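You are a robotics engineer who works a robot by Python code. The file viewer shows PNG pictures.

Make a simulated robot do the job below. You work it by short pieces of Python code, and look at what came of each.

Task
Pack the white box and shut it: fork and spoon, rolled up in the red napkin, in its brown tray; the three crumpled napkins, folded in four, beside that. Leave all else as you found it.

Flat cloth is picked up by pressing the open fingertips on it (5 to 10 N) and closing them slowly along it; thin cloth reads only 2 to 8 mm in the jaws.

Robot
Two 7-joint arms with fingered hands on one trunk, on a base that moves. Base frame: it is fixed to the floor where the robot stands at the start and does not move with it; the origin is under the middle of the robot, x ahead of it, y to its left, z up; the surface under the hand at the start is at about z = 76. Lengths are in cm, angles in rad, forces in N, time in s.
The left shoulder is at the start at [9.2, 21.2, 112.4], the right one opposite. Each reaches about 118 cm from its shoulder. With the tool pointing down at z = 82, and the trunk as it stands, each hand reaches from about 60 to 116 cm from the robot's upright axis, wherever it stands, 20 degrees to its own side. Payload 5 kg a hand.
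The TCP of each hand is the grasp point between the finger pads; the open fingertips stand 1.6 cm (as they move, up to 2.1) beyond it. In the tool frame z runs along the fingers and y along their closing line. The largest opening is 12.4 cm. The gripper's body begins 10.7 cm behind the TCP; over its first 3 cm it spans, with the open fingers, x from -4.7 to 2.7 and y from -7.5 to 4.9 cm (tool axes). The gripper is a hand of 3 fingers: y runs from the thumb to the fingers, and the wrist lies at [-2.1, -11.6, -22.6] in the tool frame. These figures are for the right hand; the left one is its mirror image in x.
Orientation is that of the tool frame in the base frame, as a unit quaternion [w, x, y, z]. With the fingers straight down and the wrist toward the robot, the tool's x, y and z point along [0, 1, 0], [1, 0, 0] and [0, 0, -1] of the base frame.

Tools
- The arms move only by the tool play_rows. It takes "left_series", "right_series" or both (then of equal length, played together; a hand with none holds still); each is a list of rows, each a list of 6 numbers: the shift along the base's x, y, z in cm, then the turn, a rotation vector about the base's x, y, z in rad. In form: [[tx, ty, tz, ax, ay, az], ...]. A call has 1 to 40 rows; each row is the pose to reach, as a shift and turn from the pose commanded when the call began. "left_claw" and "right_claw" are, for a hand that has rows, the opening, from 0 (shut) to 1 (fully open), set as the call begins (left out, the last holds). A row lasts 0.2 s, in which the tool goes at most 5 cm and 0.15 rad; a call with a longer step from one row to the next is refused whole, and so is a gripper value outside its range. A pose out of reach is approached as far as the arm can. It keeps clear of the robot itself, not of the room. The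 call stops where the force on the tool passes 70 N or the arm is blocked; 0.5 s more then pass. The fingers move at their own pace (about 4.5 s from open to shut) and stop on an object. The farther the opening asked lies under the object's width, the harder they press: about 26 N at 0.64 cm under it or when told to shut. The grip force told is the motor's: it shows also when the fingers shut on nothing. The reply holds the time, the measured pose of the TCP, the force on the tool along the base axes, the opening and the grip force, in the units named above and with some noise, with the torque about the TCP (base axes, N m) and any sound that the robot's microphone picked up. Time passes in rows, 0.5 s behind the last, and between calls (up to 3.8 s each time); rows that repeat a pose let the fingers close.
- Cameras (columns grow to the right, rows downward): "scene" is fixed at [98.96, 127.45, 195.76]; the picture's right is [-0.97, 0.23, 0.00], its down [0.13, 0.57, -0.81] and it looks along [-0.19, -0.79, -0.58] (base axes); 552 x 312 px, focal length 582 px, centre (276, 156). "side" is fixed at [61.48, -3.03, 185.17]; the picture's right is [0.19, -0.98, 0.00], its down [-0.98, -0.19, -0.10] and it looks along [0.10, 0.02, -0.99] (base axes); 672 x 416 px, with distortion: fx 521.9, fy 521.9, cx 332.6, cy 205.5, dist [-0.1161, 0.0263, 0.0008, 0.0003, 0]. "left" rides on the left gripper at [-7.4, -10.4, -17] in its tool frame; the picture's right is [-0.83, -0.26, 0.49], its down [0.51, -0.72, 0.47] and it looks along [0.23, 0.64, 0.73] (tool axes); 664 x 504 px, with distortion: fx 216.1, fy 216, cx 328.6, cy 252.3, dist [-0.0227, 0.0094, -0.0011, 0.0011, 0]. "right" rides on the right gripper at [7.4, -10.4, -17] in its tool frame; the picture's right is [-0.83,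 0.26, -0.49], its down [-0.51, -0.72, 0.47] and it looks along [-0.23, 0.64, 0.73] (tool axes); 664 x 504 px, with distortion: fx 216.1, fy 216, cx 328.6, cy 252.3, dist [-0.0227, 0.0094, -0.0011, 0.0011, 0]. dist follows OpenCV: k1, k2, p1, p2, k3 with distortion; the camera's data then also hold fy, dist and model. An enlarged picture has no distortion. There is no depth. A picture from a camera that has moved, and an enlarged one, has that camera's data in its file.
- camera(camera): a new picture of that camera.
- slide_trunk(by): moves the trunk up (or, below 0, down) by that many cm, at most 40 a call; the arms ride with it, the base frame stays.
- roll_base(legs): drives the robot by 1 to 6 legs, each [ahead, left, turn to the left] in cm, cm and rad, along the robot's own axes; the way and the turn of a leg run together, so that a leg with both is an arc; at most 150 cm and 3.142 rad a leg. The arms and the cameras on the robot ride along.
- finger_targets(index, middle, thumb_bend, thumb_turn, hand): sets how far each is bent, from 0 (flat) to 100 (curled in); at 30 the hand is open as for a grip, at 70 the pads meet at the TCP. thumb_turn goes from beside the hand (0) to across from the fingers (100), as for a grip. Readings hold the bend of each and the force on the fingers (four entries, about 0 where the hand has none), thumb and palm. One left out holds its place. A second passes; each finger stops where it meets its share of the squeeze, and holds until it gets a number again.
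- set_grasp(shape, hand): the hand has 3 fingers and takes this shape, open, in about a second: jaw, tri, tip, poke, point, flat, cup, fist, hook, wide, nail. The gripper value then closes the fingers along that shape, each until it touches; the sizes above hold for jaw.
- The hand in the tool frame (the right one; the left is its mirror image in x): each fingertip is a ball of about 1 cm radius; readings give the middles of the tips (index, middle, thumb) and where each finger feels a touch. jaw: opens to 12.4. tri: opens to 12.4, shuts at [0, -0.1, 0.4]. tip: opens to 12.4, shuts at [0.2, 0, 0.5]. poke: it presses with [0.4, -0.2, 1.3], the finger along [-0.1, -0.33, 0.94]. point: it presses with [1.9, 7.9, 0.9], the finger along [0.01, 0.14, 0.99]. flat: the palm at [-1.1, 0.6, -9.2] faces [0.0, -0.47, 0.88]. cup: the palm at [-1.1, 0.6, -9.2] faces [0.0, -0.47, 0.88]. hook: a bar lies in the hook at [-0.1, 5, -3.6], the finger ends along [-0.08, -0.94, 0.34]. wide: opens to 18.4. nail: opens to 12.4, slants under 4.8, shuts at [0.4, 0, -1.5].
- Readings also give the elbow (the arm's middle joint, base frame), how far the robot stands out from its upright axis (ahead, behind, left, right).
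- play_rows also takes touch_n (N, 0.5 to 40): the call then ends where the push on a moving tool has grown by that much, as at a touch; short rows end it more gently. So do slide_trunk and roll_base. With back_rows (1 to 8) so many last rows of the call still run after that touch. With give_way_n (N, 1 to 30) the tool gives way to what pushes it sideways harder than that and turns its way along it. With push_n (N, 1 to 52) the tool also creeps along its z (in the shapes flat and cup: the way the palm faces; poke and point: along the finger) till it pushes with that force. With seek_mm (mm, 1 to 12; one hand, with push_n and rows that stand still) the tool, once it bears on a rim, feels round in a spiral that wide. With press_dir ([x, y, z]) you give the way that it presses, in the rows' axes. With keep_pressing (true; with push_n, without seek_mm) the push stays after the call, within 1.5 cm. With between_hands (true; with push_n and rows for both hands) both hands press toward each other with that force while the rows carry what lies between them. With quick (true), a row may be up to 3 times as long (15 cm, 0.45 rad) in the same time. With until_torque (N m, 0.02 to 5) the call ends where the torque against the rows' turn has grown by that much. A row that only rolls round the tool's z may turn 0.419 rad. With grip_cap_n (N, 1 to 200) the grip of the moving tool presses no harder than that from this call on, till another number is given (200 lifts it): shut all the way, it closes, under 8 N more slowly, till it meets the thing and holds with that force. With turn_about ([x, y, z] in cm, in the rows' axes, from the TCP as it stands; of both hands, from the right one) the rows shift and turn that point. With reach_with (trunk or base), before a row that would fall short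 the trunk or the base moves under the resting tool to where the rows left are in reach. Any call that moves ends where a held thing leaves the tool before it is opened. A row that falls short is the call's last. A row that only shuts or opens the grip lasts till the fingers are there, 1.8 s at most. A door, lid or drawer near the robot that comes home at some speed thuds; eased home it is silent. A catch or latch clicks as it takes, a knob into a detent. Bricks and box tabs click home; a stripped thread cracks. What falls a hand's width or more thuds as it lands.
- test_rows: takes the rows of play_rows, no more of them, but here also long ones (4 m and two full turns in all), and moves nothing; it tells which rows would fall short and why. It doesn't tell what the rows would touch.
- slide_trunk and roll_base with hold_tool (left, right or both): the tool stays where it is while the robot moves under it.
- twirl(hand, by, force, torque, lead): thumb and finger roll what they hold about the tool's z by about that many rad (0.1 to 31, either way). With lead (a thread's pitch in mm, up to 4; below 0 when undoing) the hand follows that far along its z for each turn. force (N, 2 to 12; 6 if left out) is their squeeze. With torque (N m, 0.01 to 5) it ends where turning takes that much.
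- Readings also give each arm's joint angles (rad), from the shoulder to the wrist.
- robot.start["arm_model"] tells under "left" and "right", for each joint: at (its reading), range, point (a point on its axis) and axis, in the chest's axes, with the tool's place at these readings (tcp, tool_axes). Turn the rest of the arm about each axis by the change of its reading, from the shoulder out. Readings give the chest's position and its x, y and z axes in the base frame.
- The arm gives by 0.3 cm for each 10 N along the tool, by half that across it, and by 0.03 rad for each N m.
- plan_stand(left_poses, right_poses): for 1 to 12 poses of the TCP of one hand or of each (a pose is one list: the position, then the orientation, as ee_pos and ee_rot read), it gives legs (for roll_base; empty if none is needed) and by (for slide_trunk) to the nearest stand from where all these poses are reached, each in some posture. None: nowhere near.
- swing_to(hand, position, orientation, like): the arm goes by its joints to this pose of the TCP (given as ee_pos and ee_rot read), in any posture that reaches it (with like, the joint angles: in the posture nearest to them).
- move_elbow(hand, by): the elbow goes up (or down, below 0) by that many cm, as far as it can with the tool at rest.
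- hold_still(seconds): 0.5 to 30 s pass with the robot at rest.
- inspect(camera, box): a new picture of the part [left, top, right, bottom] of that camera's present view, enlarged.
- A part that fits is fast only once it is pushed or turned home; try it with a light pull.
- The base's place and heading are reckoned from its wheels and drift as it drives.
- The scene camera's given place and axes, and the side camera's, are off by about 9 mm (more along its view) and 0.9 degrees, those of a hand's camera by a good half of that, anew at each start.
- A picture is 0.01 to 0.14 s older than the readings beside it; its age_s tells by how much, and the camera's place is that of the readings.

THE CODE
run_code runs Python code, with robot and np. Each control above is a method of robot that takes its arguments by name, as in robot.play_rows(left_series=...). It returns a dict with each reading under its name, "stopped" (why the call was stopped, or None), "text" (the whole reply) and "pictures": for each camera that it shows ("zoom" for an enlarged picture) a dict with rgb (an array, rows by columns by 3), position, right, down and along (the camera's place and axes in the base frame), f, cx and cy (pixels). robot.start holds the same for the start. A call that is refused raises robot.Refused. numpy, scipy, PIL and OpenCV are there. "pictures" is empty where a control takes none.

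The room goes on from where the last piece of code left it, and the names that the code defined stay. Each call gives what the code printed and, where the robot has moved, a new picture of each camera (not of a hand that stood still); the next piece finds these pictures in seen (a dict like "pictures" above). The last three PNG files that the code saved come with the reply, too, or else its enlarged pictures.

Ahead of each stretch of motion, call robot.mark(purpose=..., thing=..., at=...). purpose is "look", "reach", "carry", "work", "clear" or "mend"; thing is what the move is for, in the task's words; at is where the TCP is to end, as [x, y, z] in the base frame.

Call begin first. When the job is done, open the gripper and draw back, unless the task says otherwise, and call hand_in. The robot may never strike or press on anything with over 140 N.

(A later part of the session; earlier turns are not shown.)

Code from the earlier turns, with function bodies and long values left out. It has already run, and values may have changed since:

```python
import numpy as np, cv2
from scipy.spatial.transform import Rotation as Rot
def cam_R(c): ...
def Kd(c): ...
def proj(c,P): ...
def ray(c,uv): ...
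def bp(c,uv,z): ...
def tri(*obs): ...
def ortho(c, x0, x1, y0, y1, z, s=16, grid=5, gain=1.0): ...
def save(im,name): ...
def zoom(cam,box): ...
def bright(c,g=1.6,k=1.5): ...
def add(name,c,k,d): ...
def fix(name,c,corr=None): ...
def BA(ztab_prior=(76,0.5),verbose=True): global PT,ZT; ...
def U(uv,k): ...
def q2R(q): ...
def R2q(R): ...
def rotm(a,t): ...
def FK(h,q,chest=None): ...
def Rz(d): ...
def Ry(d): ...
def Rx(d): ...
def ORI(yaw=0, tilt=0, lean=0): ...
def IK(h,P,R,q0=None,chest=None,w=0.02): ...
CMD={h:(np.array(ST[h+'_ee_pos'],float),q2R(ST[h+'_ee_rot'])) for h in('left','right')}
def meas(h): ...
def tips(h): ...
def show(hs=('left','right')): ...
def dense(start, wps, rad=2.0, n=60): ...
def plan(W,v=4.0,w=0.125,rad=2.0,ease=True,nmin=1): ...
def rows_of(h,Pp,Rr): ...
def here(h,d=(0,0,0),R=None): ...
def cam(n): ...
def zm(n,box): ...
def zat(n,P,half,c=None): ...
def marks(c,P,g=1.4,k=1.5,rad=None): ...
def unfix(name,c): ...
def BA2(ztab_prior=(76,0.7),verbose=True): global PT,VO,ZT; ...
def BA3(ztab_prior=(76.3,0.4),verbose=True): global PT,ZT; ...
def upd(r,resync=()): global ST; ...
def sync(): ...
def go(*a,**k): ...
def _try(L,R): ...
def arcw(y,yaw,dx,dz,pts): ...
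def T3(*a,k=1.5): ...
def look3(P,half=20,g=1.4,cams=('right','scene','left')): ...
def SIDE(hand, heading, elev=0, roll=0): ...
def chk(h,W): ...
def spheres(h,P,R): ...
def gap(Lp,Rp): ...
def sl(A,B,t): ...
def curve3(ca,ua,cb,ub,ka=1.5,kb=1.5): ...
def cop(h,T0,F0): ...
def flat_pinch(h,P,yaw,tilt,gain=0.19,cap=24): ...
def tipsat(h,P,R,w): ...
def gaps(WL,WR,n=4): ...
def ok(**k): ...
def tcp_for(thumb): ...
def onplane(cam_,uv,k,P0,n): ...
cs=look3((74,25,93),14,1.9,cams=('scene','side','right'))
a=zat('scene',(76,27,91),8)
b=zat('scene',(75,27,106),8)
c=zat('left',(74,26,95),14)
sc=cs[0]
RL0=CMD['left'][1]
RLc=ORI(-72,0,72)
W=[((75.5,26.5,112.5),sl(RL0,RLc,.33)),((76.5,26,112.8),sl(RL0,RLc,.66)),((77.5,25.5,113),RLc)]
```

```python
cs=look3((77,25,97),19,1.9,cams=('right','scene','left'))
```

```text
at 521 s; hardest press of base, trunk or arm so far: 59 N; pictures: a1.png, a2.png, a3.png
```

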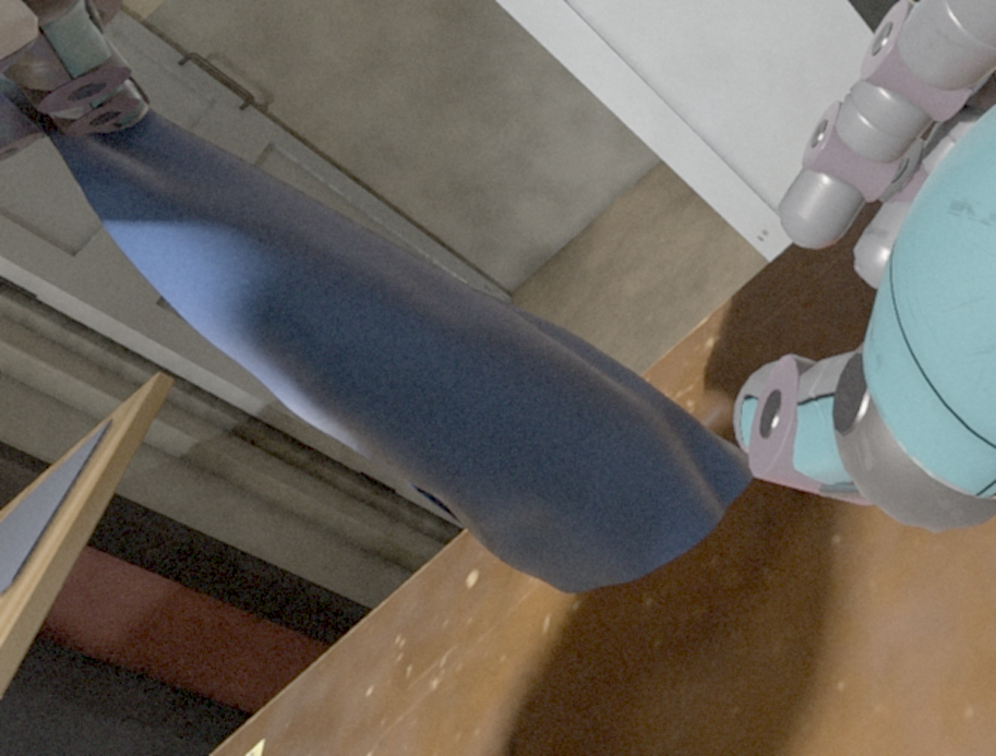

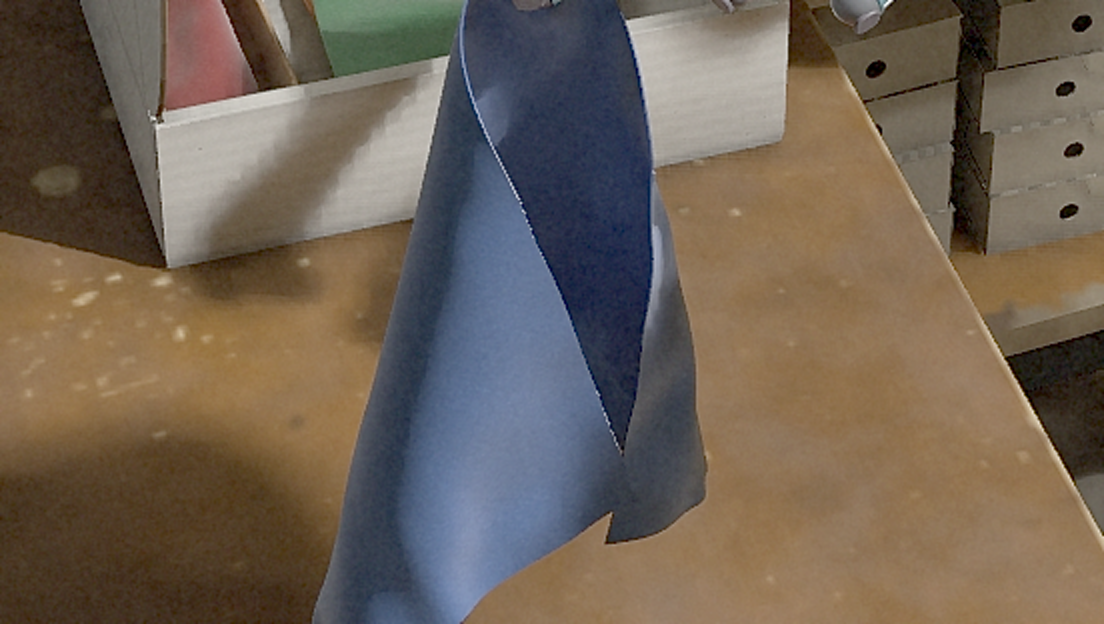

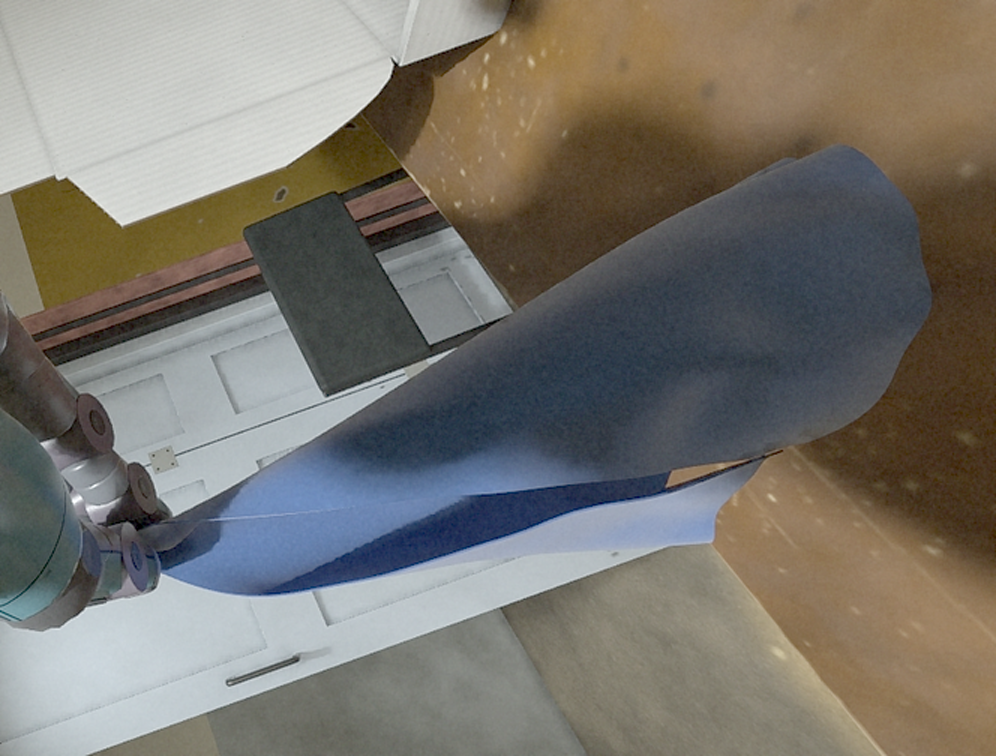

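```python
a=zat('scene',(76,28,92),7);save(bright(a,2.2,2),'a1.png')
b=zat('left',(76,28,92),7);save(bright(b,2.2,1.5),'a2.png')
c=zat('side',(77,25,95),13);save(bright(c,2.0,1.5),'a3.png')
cr,csn,cl=cs
print('A',tri((csn,U((606,544),2)),(cl,U((795,447),1.5))))
print('A edge');curve3(csn,[(640,60),(652,160),(652,270),(636,400),(622,470),(606,544)],cl,[(165,522),(300,512),(450,496),(560,483),(670,470),(740,458),(795,447)],2,1.5)
print('B edge');curve3(csn,[(462,60),(485,130),(525,210),(570,320),(600,395),(622,452)],cl,[(165,570),(220,591),(280,595),(400,571),(560,516),(665,490),(782,451)],2,1.5)
```

```text
A (array([76.19, 30.38, 90.84]), [array([3. , 3.2]), array([-9. , -1.6])])
A edge
(640, 60) [ 74.55  26.76 109.48] [220. 518.] 0.1
(652, 160) [ 74.33  27.71 105.97] [334. 508.] 0.0
(652, 270) [ 74.5   28.62 101.95] [465. 494.] 0.1
(636, 400) [75.22 29.59 97.06] [613. 477.] 0.2
(622, 470) [75.78 30.05 94.31] [689. 467.] 0.1
(606, 544) [76.42 30.45 91.3 ] [764. 453.] 0.1
B edge
(462, 60) [ 80.57  27.61 111.26] [185. 578.] 0.1
(485, 130) [ 80.11  28.91 109.38] [238. 592.] 0.2
(525, 210) [ 79.01  29.75 106.49] [319. 587.] 0.1
(570, 320) [ 77.61  30.15 101.74] [456. 552.] 0.1
(600, 395) [76.61 30.2  98.18] [566. 515.] 0.2
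(622, 452) [75.89 30.46 95.6 ] [658. 492.] 0.1
at 521 s; hardest press of base, trunk or arm so far: 59 N; pictures: a1.png, a2.png, a3.png
```

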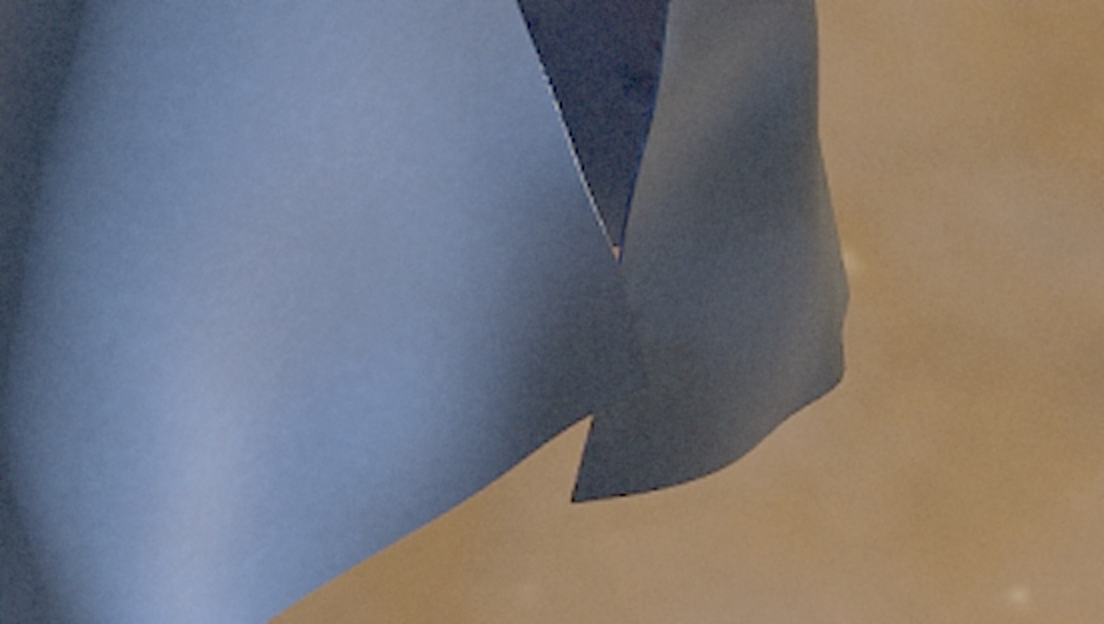

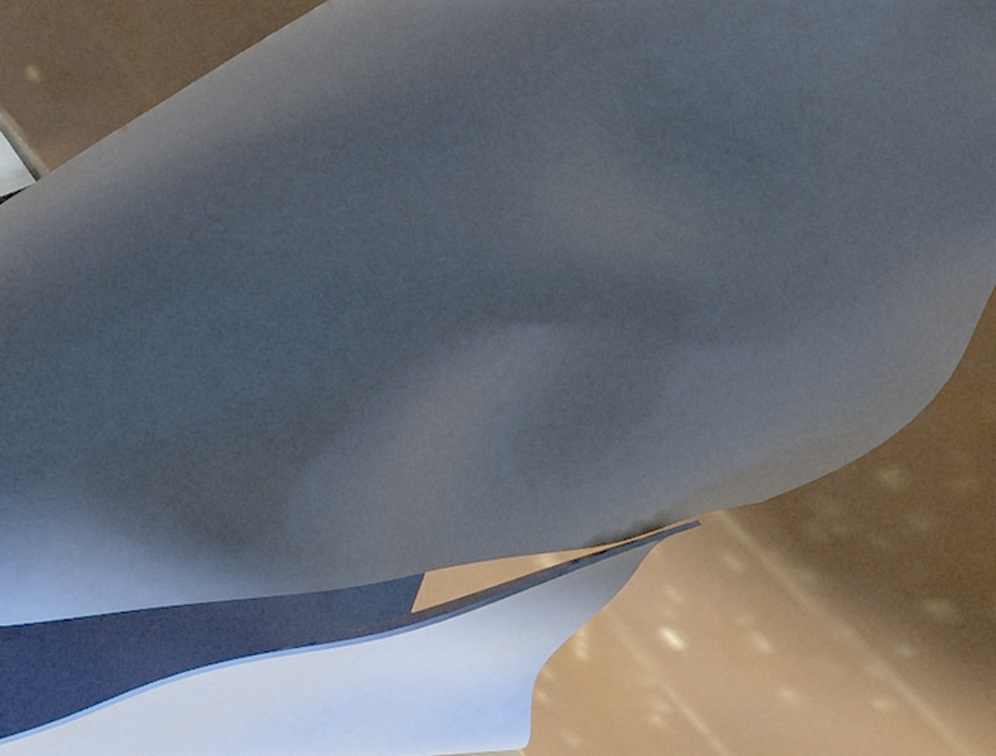

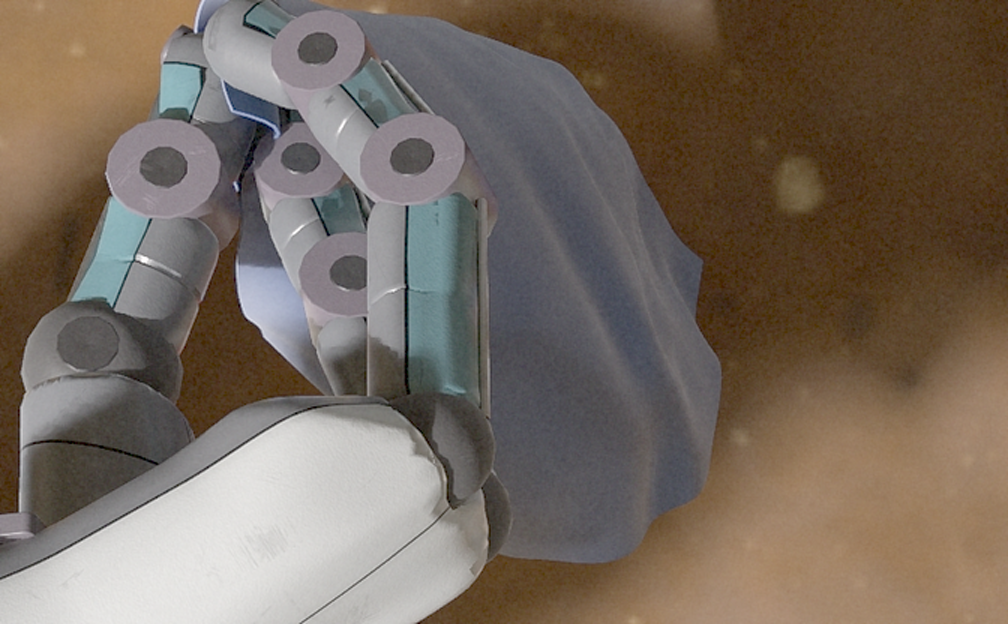

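```python
import scipy.sparse as sp, scipy.sparse.linalg as spl, time
class Cloth:
    def __init__(s,n=17,L=25.,ell=1.6,ks=4000.,h=0.02):
        s.n=n;g=np.linspace(0,L,n);s.uv=np.array([(a,b) for a in g for b in g]);N=n*n;I=lambda i,j:i*n+j
        F=[]
        for i in range(n-1):
            for j in range(n-1):
                if (i+j)%2: F+=[(I(i,j),I(i+1,j),I(i+1,j+1)),(I(i,j),I(i+1,j+1),I(i,j+1))]
                else: F+=[(I(i,j),I(i+1,j),I(i,j+1)),(I(i+1,j),I(i+1,j+1),I(i,j+1))]
        s.F=np.array(F);A=(L/(n-1))**2/2;m=np.zeros(N);np.add.at(m,s.F.ravel(),A/3);s.m=m
        ed={}
        for f in F:
            for k in range(3): ed.setdefault(tuple(sorted((f[k],f[(k+1)%3]))),[]).append(f[(k+2)%3])
        s.E=np.array(list(ed));s.l0=np.linalg.norm(s.uv[s.E[:,0]]-s.uv[s.E[:,1]],axis=1)
        cot=lambda a,b:(a@b)/abs(a[0]*b[1]-a[1]*b[0])
        Q=sp.lil_matrix((N,N))
        for (a,b),o in ed.items():
            if len(o)<2: continue
            x0,x1,x2,x3=s.uv[[a,b,o[0],o[1]]];e0=x1-x0
            c01,c02,c03,c04=cot(e0,x2-x0),cot(e0,x3-x0),cot(-e0,x2-x1),cot(-e0,x3-x1)
            K=np.array([c03+c04,c01+c02,-c01-c03,-c02-c04]);ix=[a,b,o[0],o[1]]
            Q[np.ix_(ix,ix)]+=np.outer(K,K)/(2*A)
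        s.g=981.;s.Q=Q.tocsr()*ell**3*s.g;s.h=h
        ne=len(s.E);s.D=sp.csr_matrix((np.r_[np.ones(ne),-np.ones(ne)],(np.r_[np.arange(ne),np.arange(ne)],np.r_[s.E[:,0],s.E[:,1]])),shape=(ne,N))
        s.w=ks*s.g*np.where(s.l0>L/(n-1)*1.1,.15,1.)
        s.pin=np.where(s.uv.max(1)<L/(n-1)*1.1)[0];s.wp=np.zeros(N);s.wp[s.pin]=1e8
        s.A=spl.splu((sp.diags(m/h**2+s.wp)+s.Q+s.D.T@sp.diags(s.w)@s.D).tocsc())
        s.v=np.zeros((N,3))
    def local(s): return np.c_[-(s.uv[:,0]-1.0),np.zeros(len(s.uv)),s.uv[:,1]-1.0]   # left tool: edge A along -x, edge B along +z
    def step(s,P,R,it=12,damp=.9):
        tg=P+s.local()@R.T;y=s.x+s.h*s.v*damp;y[:,2]-=s.g*s.h**2;x=y.copy();b0=(s.m/s.h**2)[:,None]*y+s.wp[:,None]*tg
        x=s.x+s.h*s.v*damp
        for k in range(it):
            d=s.D@x;d*=(s.w*s.l0/np.linalg.norm(d,axis=1))[:,None];x=s.A.solve(b0+s.D.T@d)
        s.v=(x-s.x)/s.h;s.x=x
def cone_init(c,P,open_deg,alpha=15):
    r=np.linalg.norm(c.uv,axis=1);ph=np.arctan2(c.uv[:,1],c.uv[:,0])   # 0 at A, 90deg at B
    sa=np.sin(np.radians(alpha));az=np.radians(open_deg)+np.pi+(ph-np.pi/4)/sa
    c.x=P+np.c_[r*sa*np.cos(az),r*sa*np.sin(az),-r*np.sqrt(1-sa*sa)];c.v[:]=0
def rep(c,P):
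    n=c.n;X=c.x.reshape(n,n,3)-P;A=X[-1,0];B=X[0,-1];dA=A-X[-1,2];dB=B-X[2,-1]
    hd=lambda d:int(np.degrees(np.arctan2(d[1],d[0])))
    far=c.x[np.linalg.norm(c.uv-[25,0],axis=1)>9]-P
    return 'A %s ->%d  B %s ->%d  D %s  clear %.1f'%(A.round(1),hd(dA),B.round(1),hd(dB),X[-1,-1].round(1),np.linalg.norm(far-(A+[0,0,1.5]),axis=1).min())
P0=np.zeros(3);Rnow=CMD['left'][1]
print('seen: A [-1.2 4.9 -22.2] ->15  B [-2 5.2 -20] ->190')
for ell in (1.3,1.8,2.4):
    t=time.time();c=Cloth(ell=ell,ks=300);cone_init(c,P0,90)
    for k in range(400): c.step(P0,Rnow)
    print(ell,rep(c,P0),round(np.abs(c.v).max(),2),round(time.time()-t,1))
```

```text
seen: A [-1.2 4.9 -22.2] ->15  B [-2 5.2 -20] ->190
1.3 A [ -5.3   4.5 -24.3] ->101  B [  6.8  -2.4 -23.9] ->10  D [  1.6   1.9 -40.2]  clear 4.6 0.82 0.7
1.8 A [ -6.1   6.4 -23.7] ->102  B [ -6.9  -2.5 -23.3] ->-124  D [  3.   -0.7 -40.2]  clear 5.7 0.12 0.6
2.4 A [ -8.6   5.6 -23.1] ->115  B [ -5.7   7.8 -22.6] ->167  D [  2.3  -1.4 -40.3]  clear 3.7 0.0 0.6
at 521 s; hardest press of base, trunk or arm so far: 59 N; pictures: none, as the robot has not moved
```

```python
def mk(ell,ks=3000,n=15,dw=1.,h=0.03):
    c=Cloth(n=n,ell=ell,ks=ks,h=h);c.w=ks*c.g*np.where(c.l0>25/(n-1)*1.1,dw,1.)
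    c.A=spl.splu((sp.diags(c.m/c.h**2+c.wp)+c.Q+c.D.T@sp.diags(c.w)@c.D).tocsc());return c
for dw in (1.,.3):
  for ell in (1.5,2.,2.6,3.3):
    t=time.time();c=mk(ell,dw=dw);cone_init(c,P0,90)
    for k in range(1200): c.step(P0,Rnow,it=10,damp=.97)
    print(dw,ell,rep(c,P0),round(np.abs(c.v).max(),2),round(time.time()-t,1))
```

```text
1.0 1.5 A [ -6.8   2.5 -22.8] ->135  B [  1.3  -7.1 -21.3] ->-62  D [  5.7   4.1 -33.2]  clear 5.3 0.0 1.1
1.0 2.0 A [ -7.6   1.  -22.7] ->146  B [ -3.9  -5.4 -21.3] ->-98  D [  7.1   3.1 -33.1]  clear 4.9 0.0 1.1
1.0 2.6 A [ -8.1  -0.7 -22.6] ->147  B [ -8.5   2.4 -20.2] ->-148  D [  8.    1.3 -33. ]  clear 3.3 0.0 1.0
1.0 3.3 A [ -8.6  -5.8 -21.7] ->167  B [ -7.1  11.8 -17.3] ->165  D [  7.1   1.5 -33.2]  clear 7.9 0.0 1.0
0.3 1.5 A [ -6.8   3.3 -22.7] ->126  B [  1.2  -7.2 -21.2] ->-59  D [  4.9   3.2 -33.8]  clear 5.0 0.0 1.1
0.3 2.0 A [ -7.9   2.4 -22.5] ->135  B [ -5.4  -4.7 -21. ] ->-107  D [  6.3   1.7 -33.8]  clear 4.9 0.0 1.1
0.3 2.6 A [ -9.    2.1 -22.2] ->131  B [ -7.7   5.4 -20. ] ->-166  D [  6.6  -0.8 -33.8]  clear 3.6 0.0 1.1
0.3 3.3 A [-11.1  -0.5 -21.4] ->142  B [ -1.3  14.1 -17.6] ->141  D [  5.9  -0.8 -33.9]  clear 7.9 0.0 1.0
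at 521 s; hardest press of base, trunk or arm so far: 59 N; pictures: none, as the robot has not moved
```

```python
RL0=CMD['left'][1]
def roll(R,deg): return R@Rot.from_rotvec([0,0,np.radians(deg)]).as_matrix()
for d in (60,-60): print(d,roll(RL0,d)[:,1].round(2))
sg=1 if roll(RL0,60)[2,1]<0 else -1
RLd=roll(RL0,sg*70);print(RLd.round(2))
W=[((77,25.5,113.5),roll(RL0,sg*35)),((76.5,25.5,114),RLd)]
chk('left',W);print([gap(w,CMD['right']) for w in W]);ok(L=W)
```

```text
60 [-0.1  -0.56 -0.82]
-60 [ 0.41 -0.39  0.82]
[[ 0.39 -0.17  0.9 ]
 [-0.86 -0.42  0.29]
 [ 0.33 -0.89 -0.31]]
left [ 77.   25.5 113.5] [ 1.64  0.83 -1.07  2.15  0.73 -1.27 -0.98] 0.0 [[40.0, 66.0, 115.0], [57.0, 28.0, 128.0]]
left [ 76.5  25.5 114. ] [ 1.87  0.73 -1.26  2.06  0.94 -1.59 -1.39] 0.0 [[44.0, 62.0, 122.0], [59.0, 22.0, 132.0]]
[(np.float64(13.8), 3, 7), (np.float64(13.1), 3, 7)]
11 rows: every row is in reach
at 521 s; hardest press of base, trunk or arm so far: 59 N; pictures: scene, side
```

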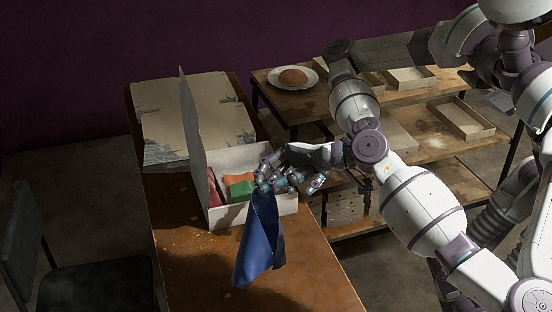

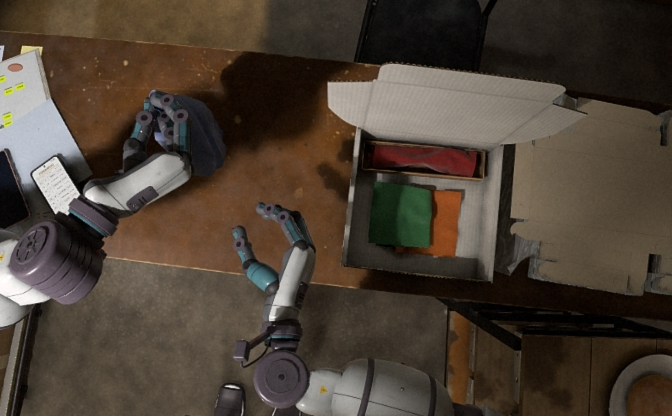

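```python
go(L=W,v=3,w=0.14,rad=2)
cs=look3((77,25,97),19,1.9,cams=('right','scene','side'))
```

```text
t 523.6 stopped None
left P [76.43, 25.49, 114.01] cmd [ 76.5  25.5 114. ] rerr [ 0.002 -0.001  0.004] F [-1.3, 0.6, -0.5] w 0.0 g 21.7 ff [0.0, 0.1, 0.0, 0.1, 0.0, 0.1] el [44.4, 62.4, 122.18]
  > left joints allow a turn about the tool's z of: [2.618, -3.665]
  > hardest press of base, trunk or arm so far: 59 N
  > stops so far: 1
at 525 s; hardest press of base, trunk or arm so far: 59 N; pictures: scene, left, side, a1.png, a2.png, a3.png
```

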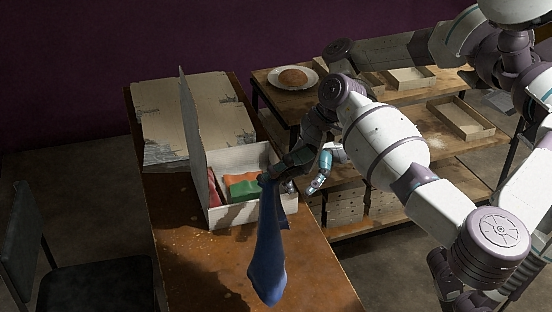

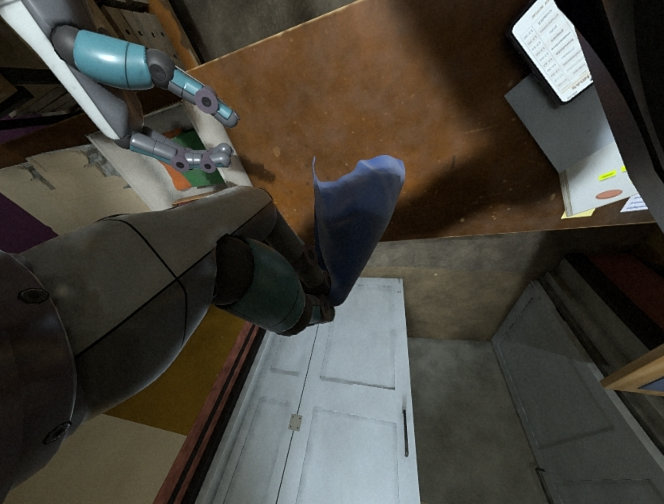

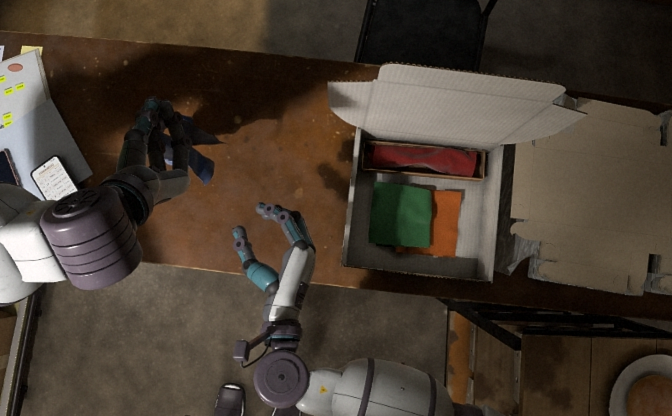

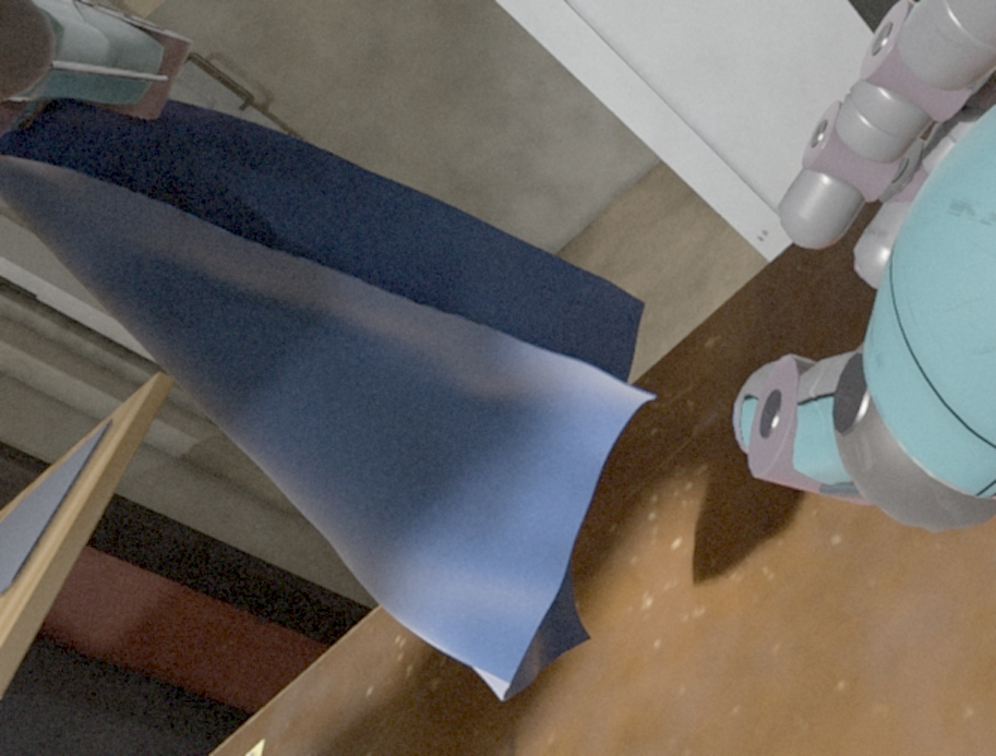

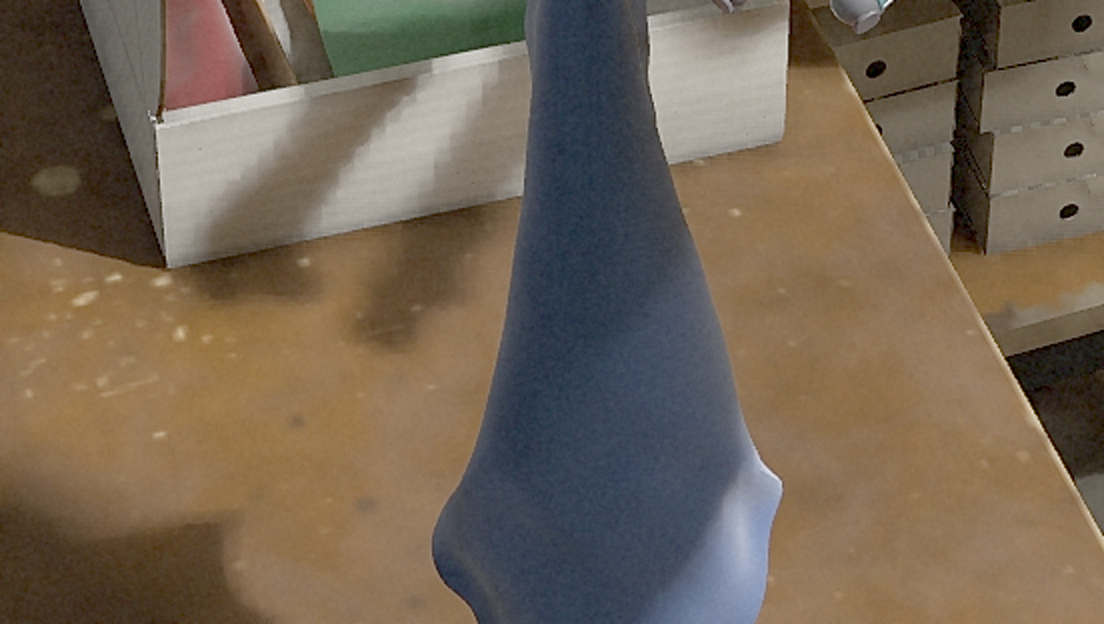

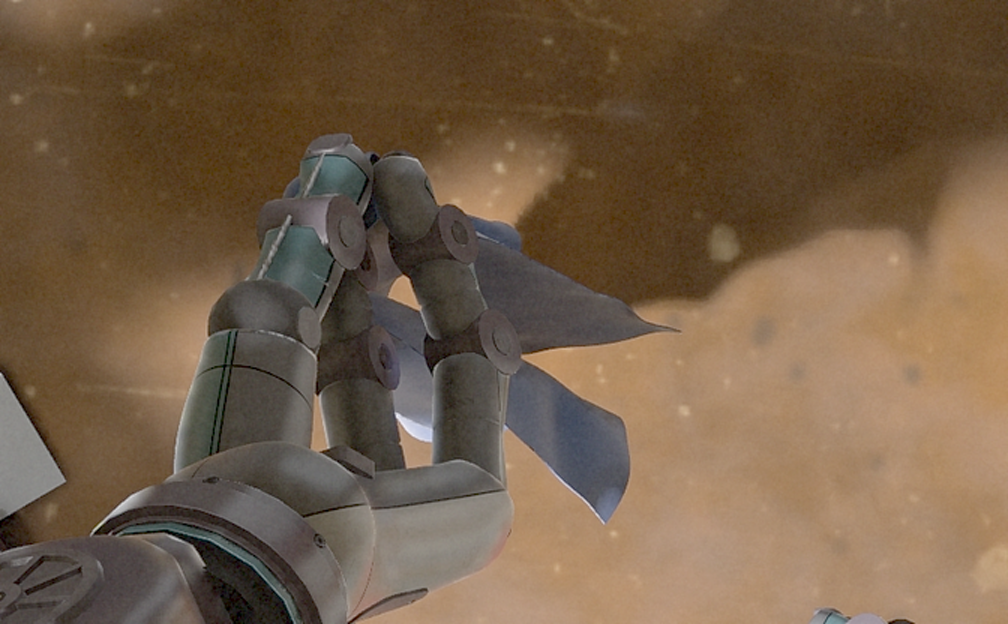

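```python
print(meas('left'), meas('right'))
cs=look3((73,21,95),14,0.7,('right','scene','side'))
```

```text
(array([ 76.43,  25.49, 114.01]), array([[ 0.39420327, -0.16733545,  0.90366068],
       [-0.859885  , -0.41418482,  0.29841032],
       [ 0.32434791, -0.89467859, -0.30716226]])) (array([65.  , 10.98, 99.51]), array([[ 0.22515407,  0.79154571,  0.56812061],
       [ 0.30360805, -0.61105906,  0.7310465 ],
       [ 0.92581196,  0.0078879 , -0.37790209]]))
at 530 s; hardest press of base, trunk or arm so far: 59 N; pictures: a1.png, a2.png, a3.png
```

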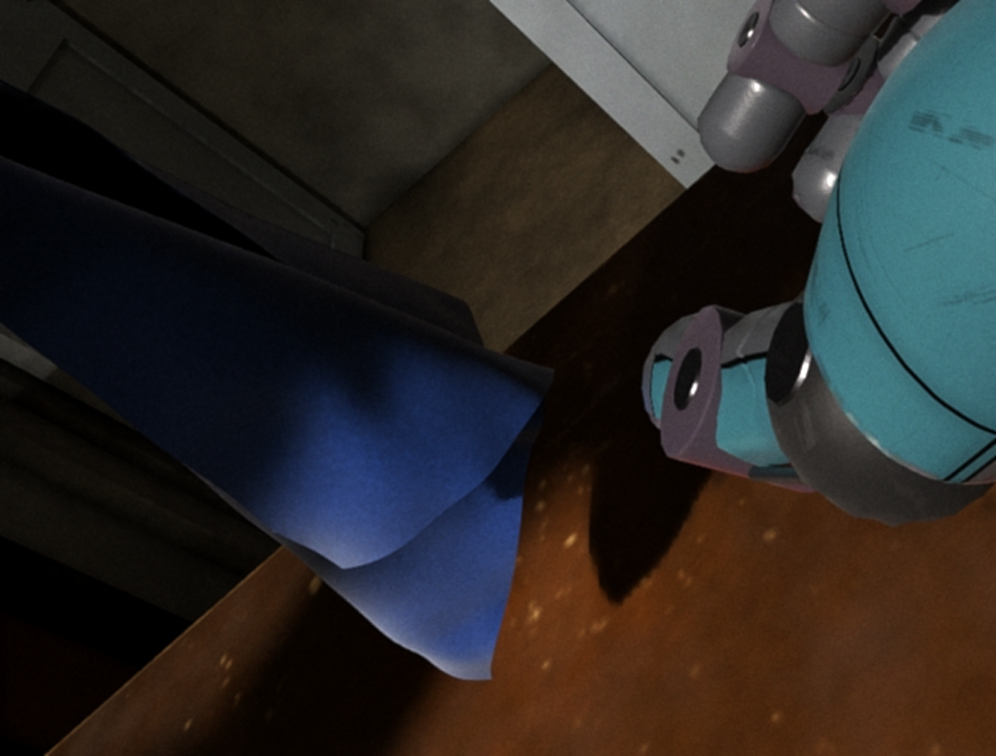

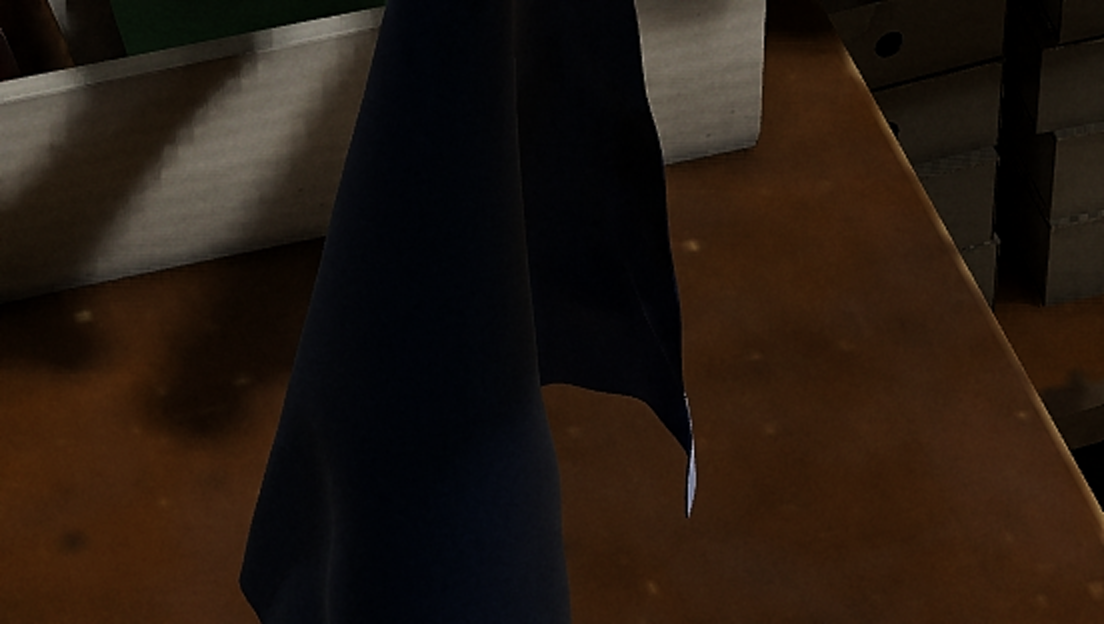

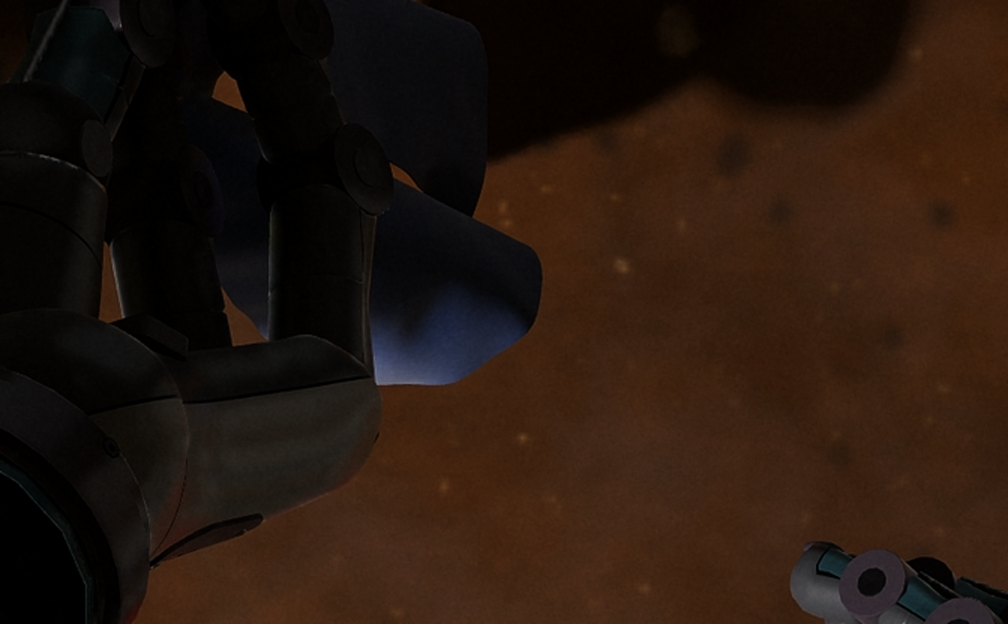

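```python
cs=look3((73,24,97),21,1.7,('right','scene','left'))
cside=zat('side',(73,24,97),20)
```

```text
at 530 s; hardest press of base, trunk or arm so far: 59 N; pictures: a1.png, a2.png, a3.png
```

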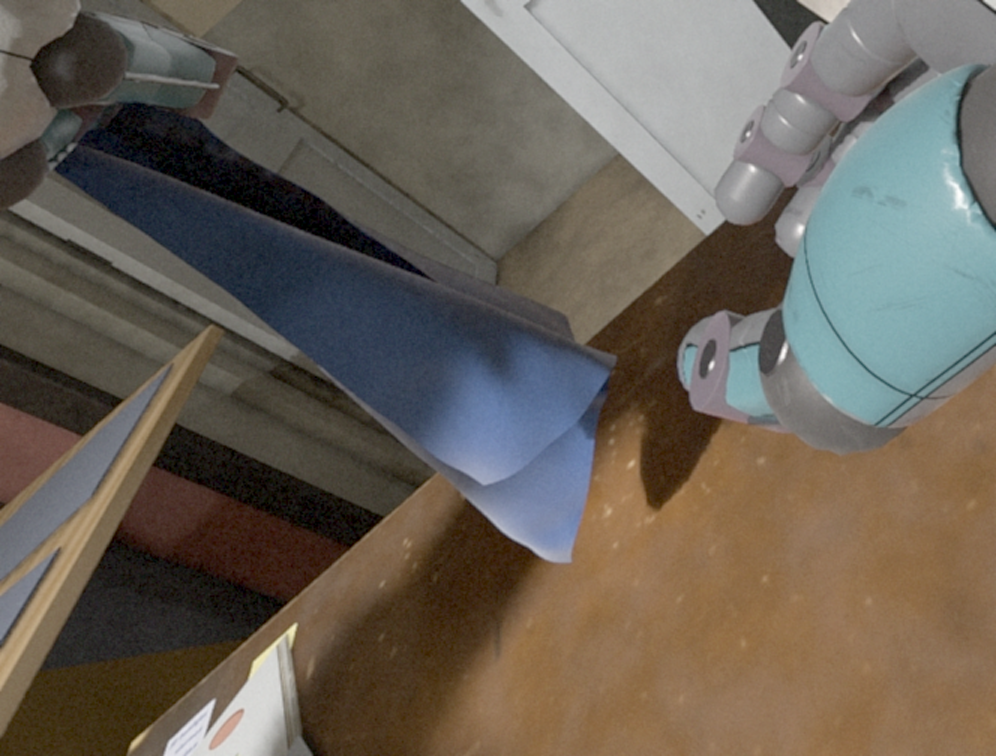

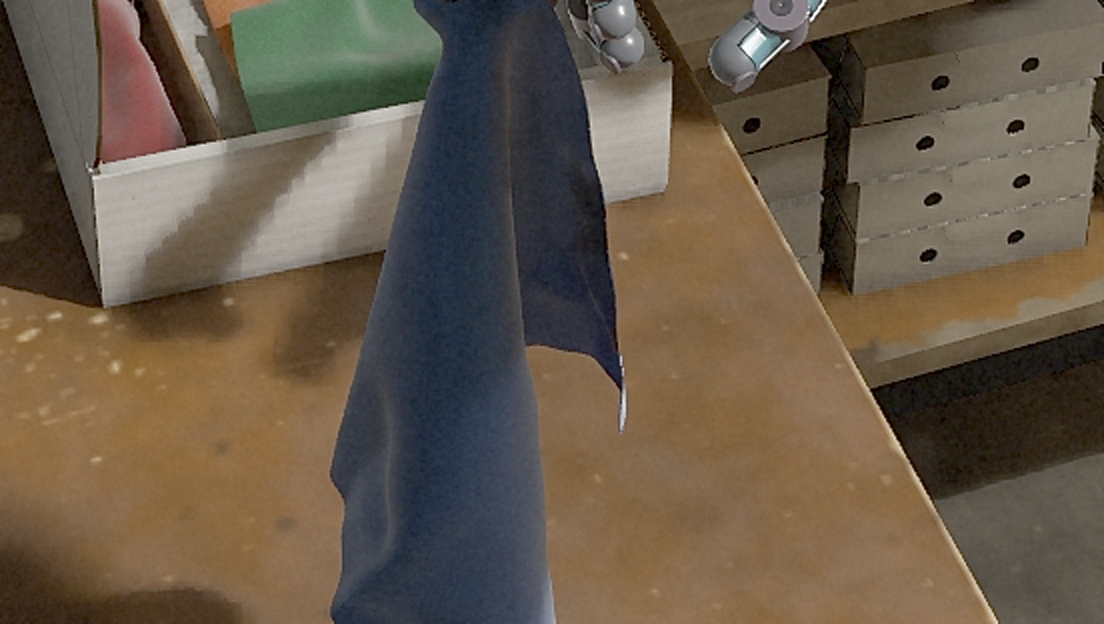

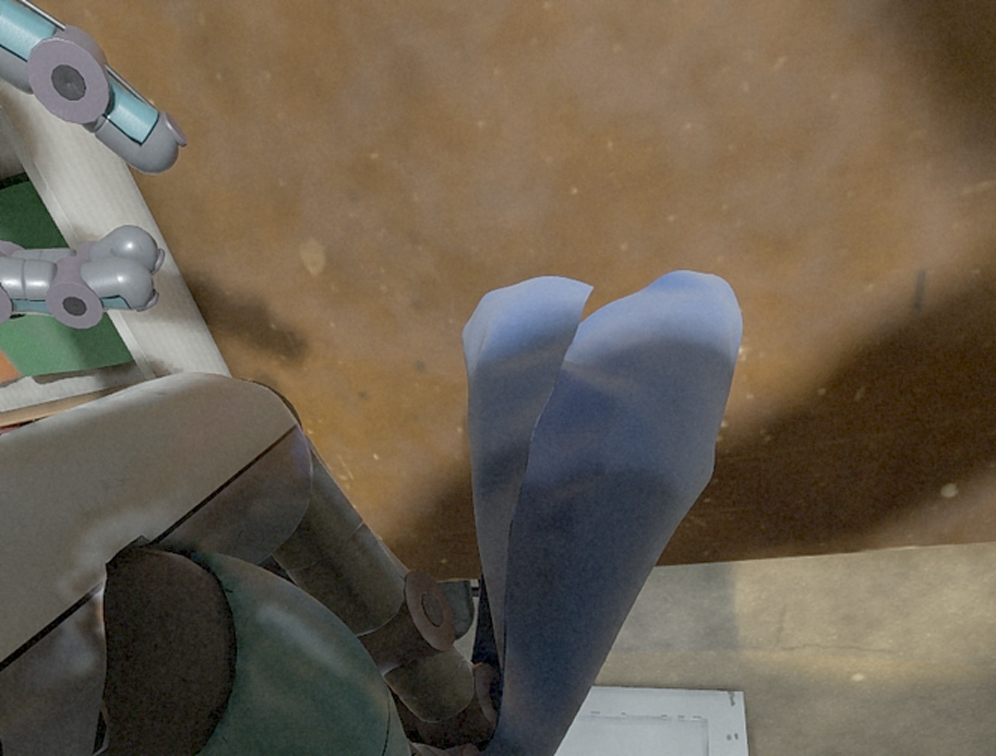

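```python
cr,cc,cl=cs
print(tri((cr,U((485,485),1.5)),(cc,U((622,433),2)),(cl,U((592,287),1.5))))
print(tri((cr,U((485,485),1.5)),(cc,U((622,433),2))))
print(tri((cr,U((485,485),1.5)),(cl,U((592,287),1.5))))
A=tri((cr,U((485,485),1.5)),(cc,U((622,433),2)),(cl,U((592,287),1.5)))[0]
cs2=look3(A+np.array([1.5,0,1]),9,1.7,('right','scene','left'))
```

```text
(array([70.99, 27.67, 94.13]), [array([1.6, 6.6]), array([ 3.6, -1. ]), array([-1.5, 10.4])])
(array([71.36, 27.75, 94.25]), [array([-0.3,  1.5]), array([-1. , -0.6])])
(array([70.64, 27.57, 94.47]), [array([-1.8,  8.2]), array([-4.,  7.])])
at 530 s; hardest press of base, trunk or arm so far: 59 N; pictures: a1.png, a2.png, a3.png
```

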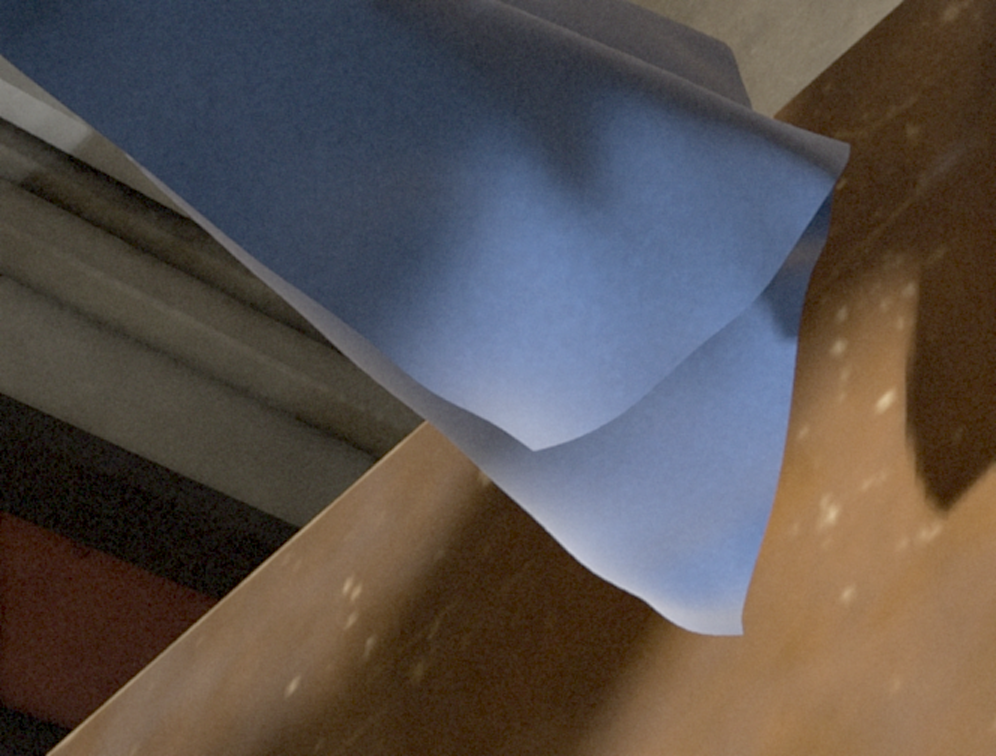

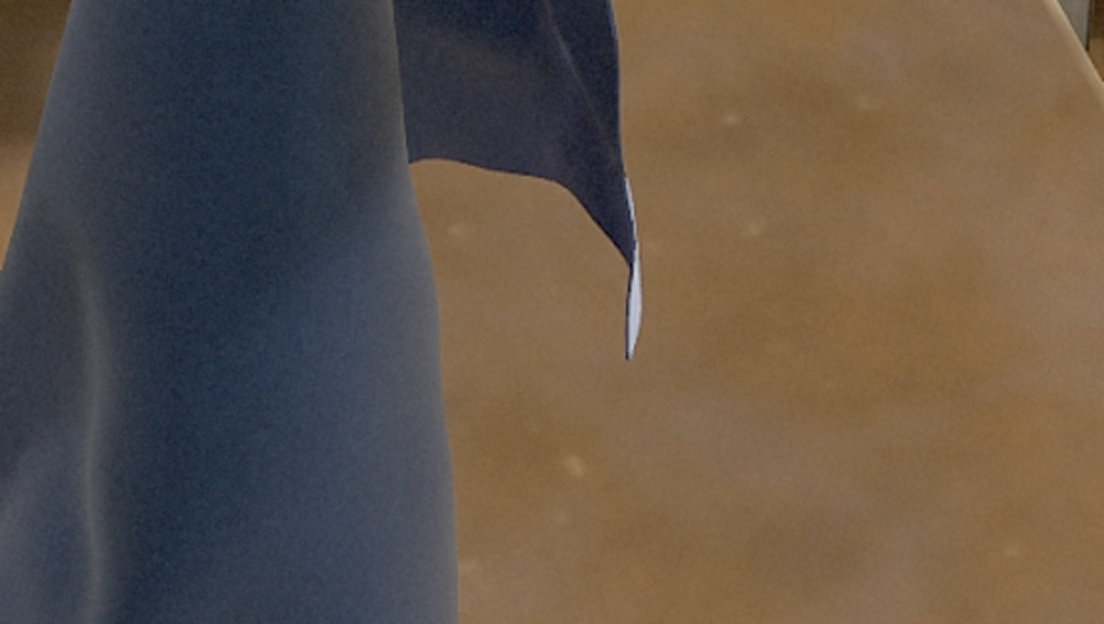

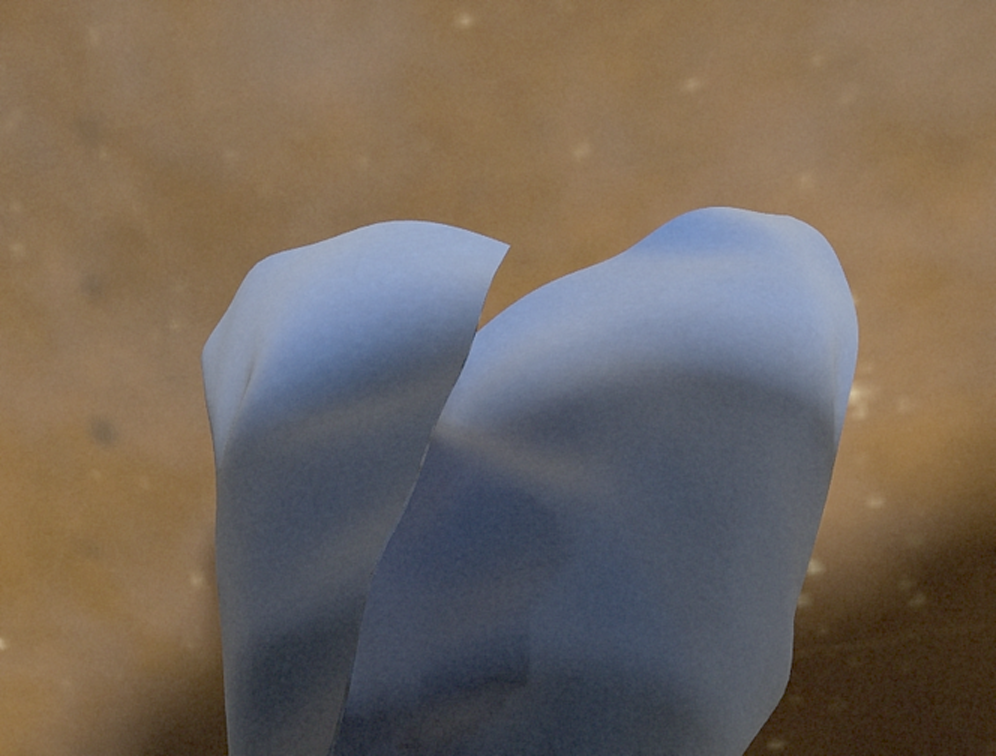

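```python
cs3=look3((78,23,95),11,1.9,('right','side','scene'))
```

```text
at 530 s; hardest press of base, trunk or arm so far: 59 N; pictures: a1.png, a2.png, a3.png
```

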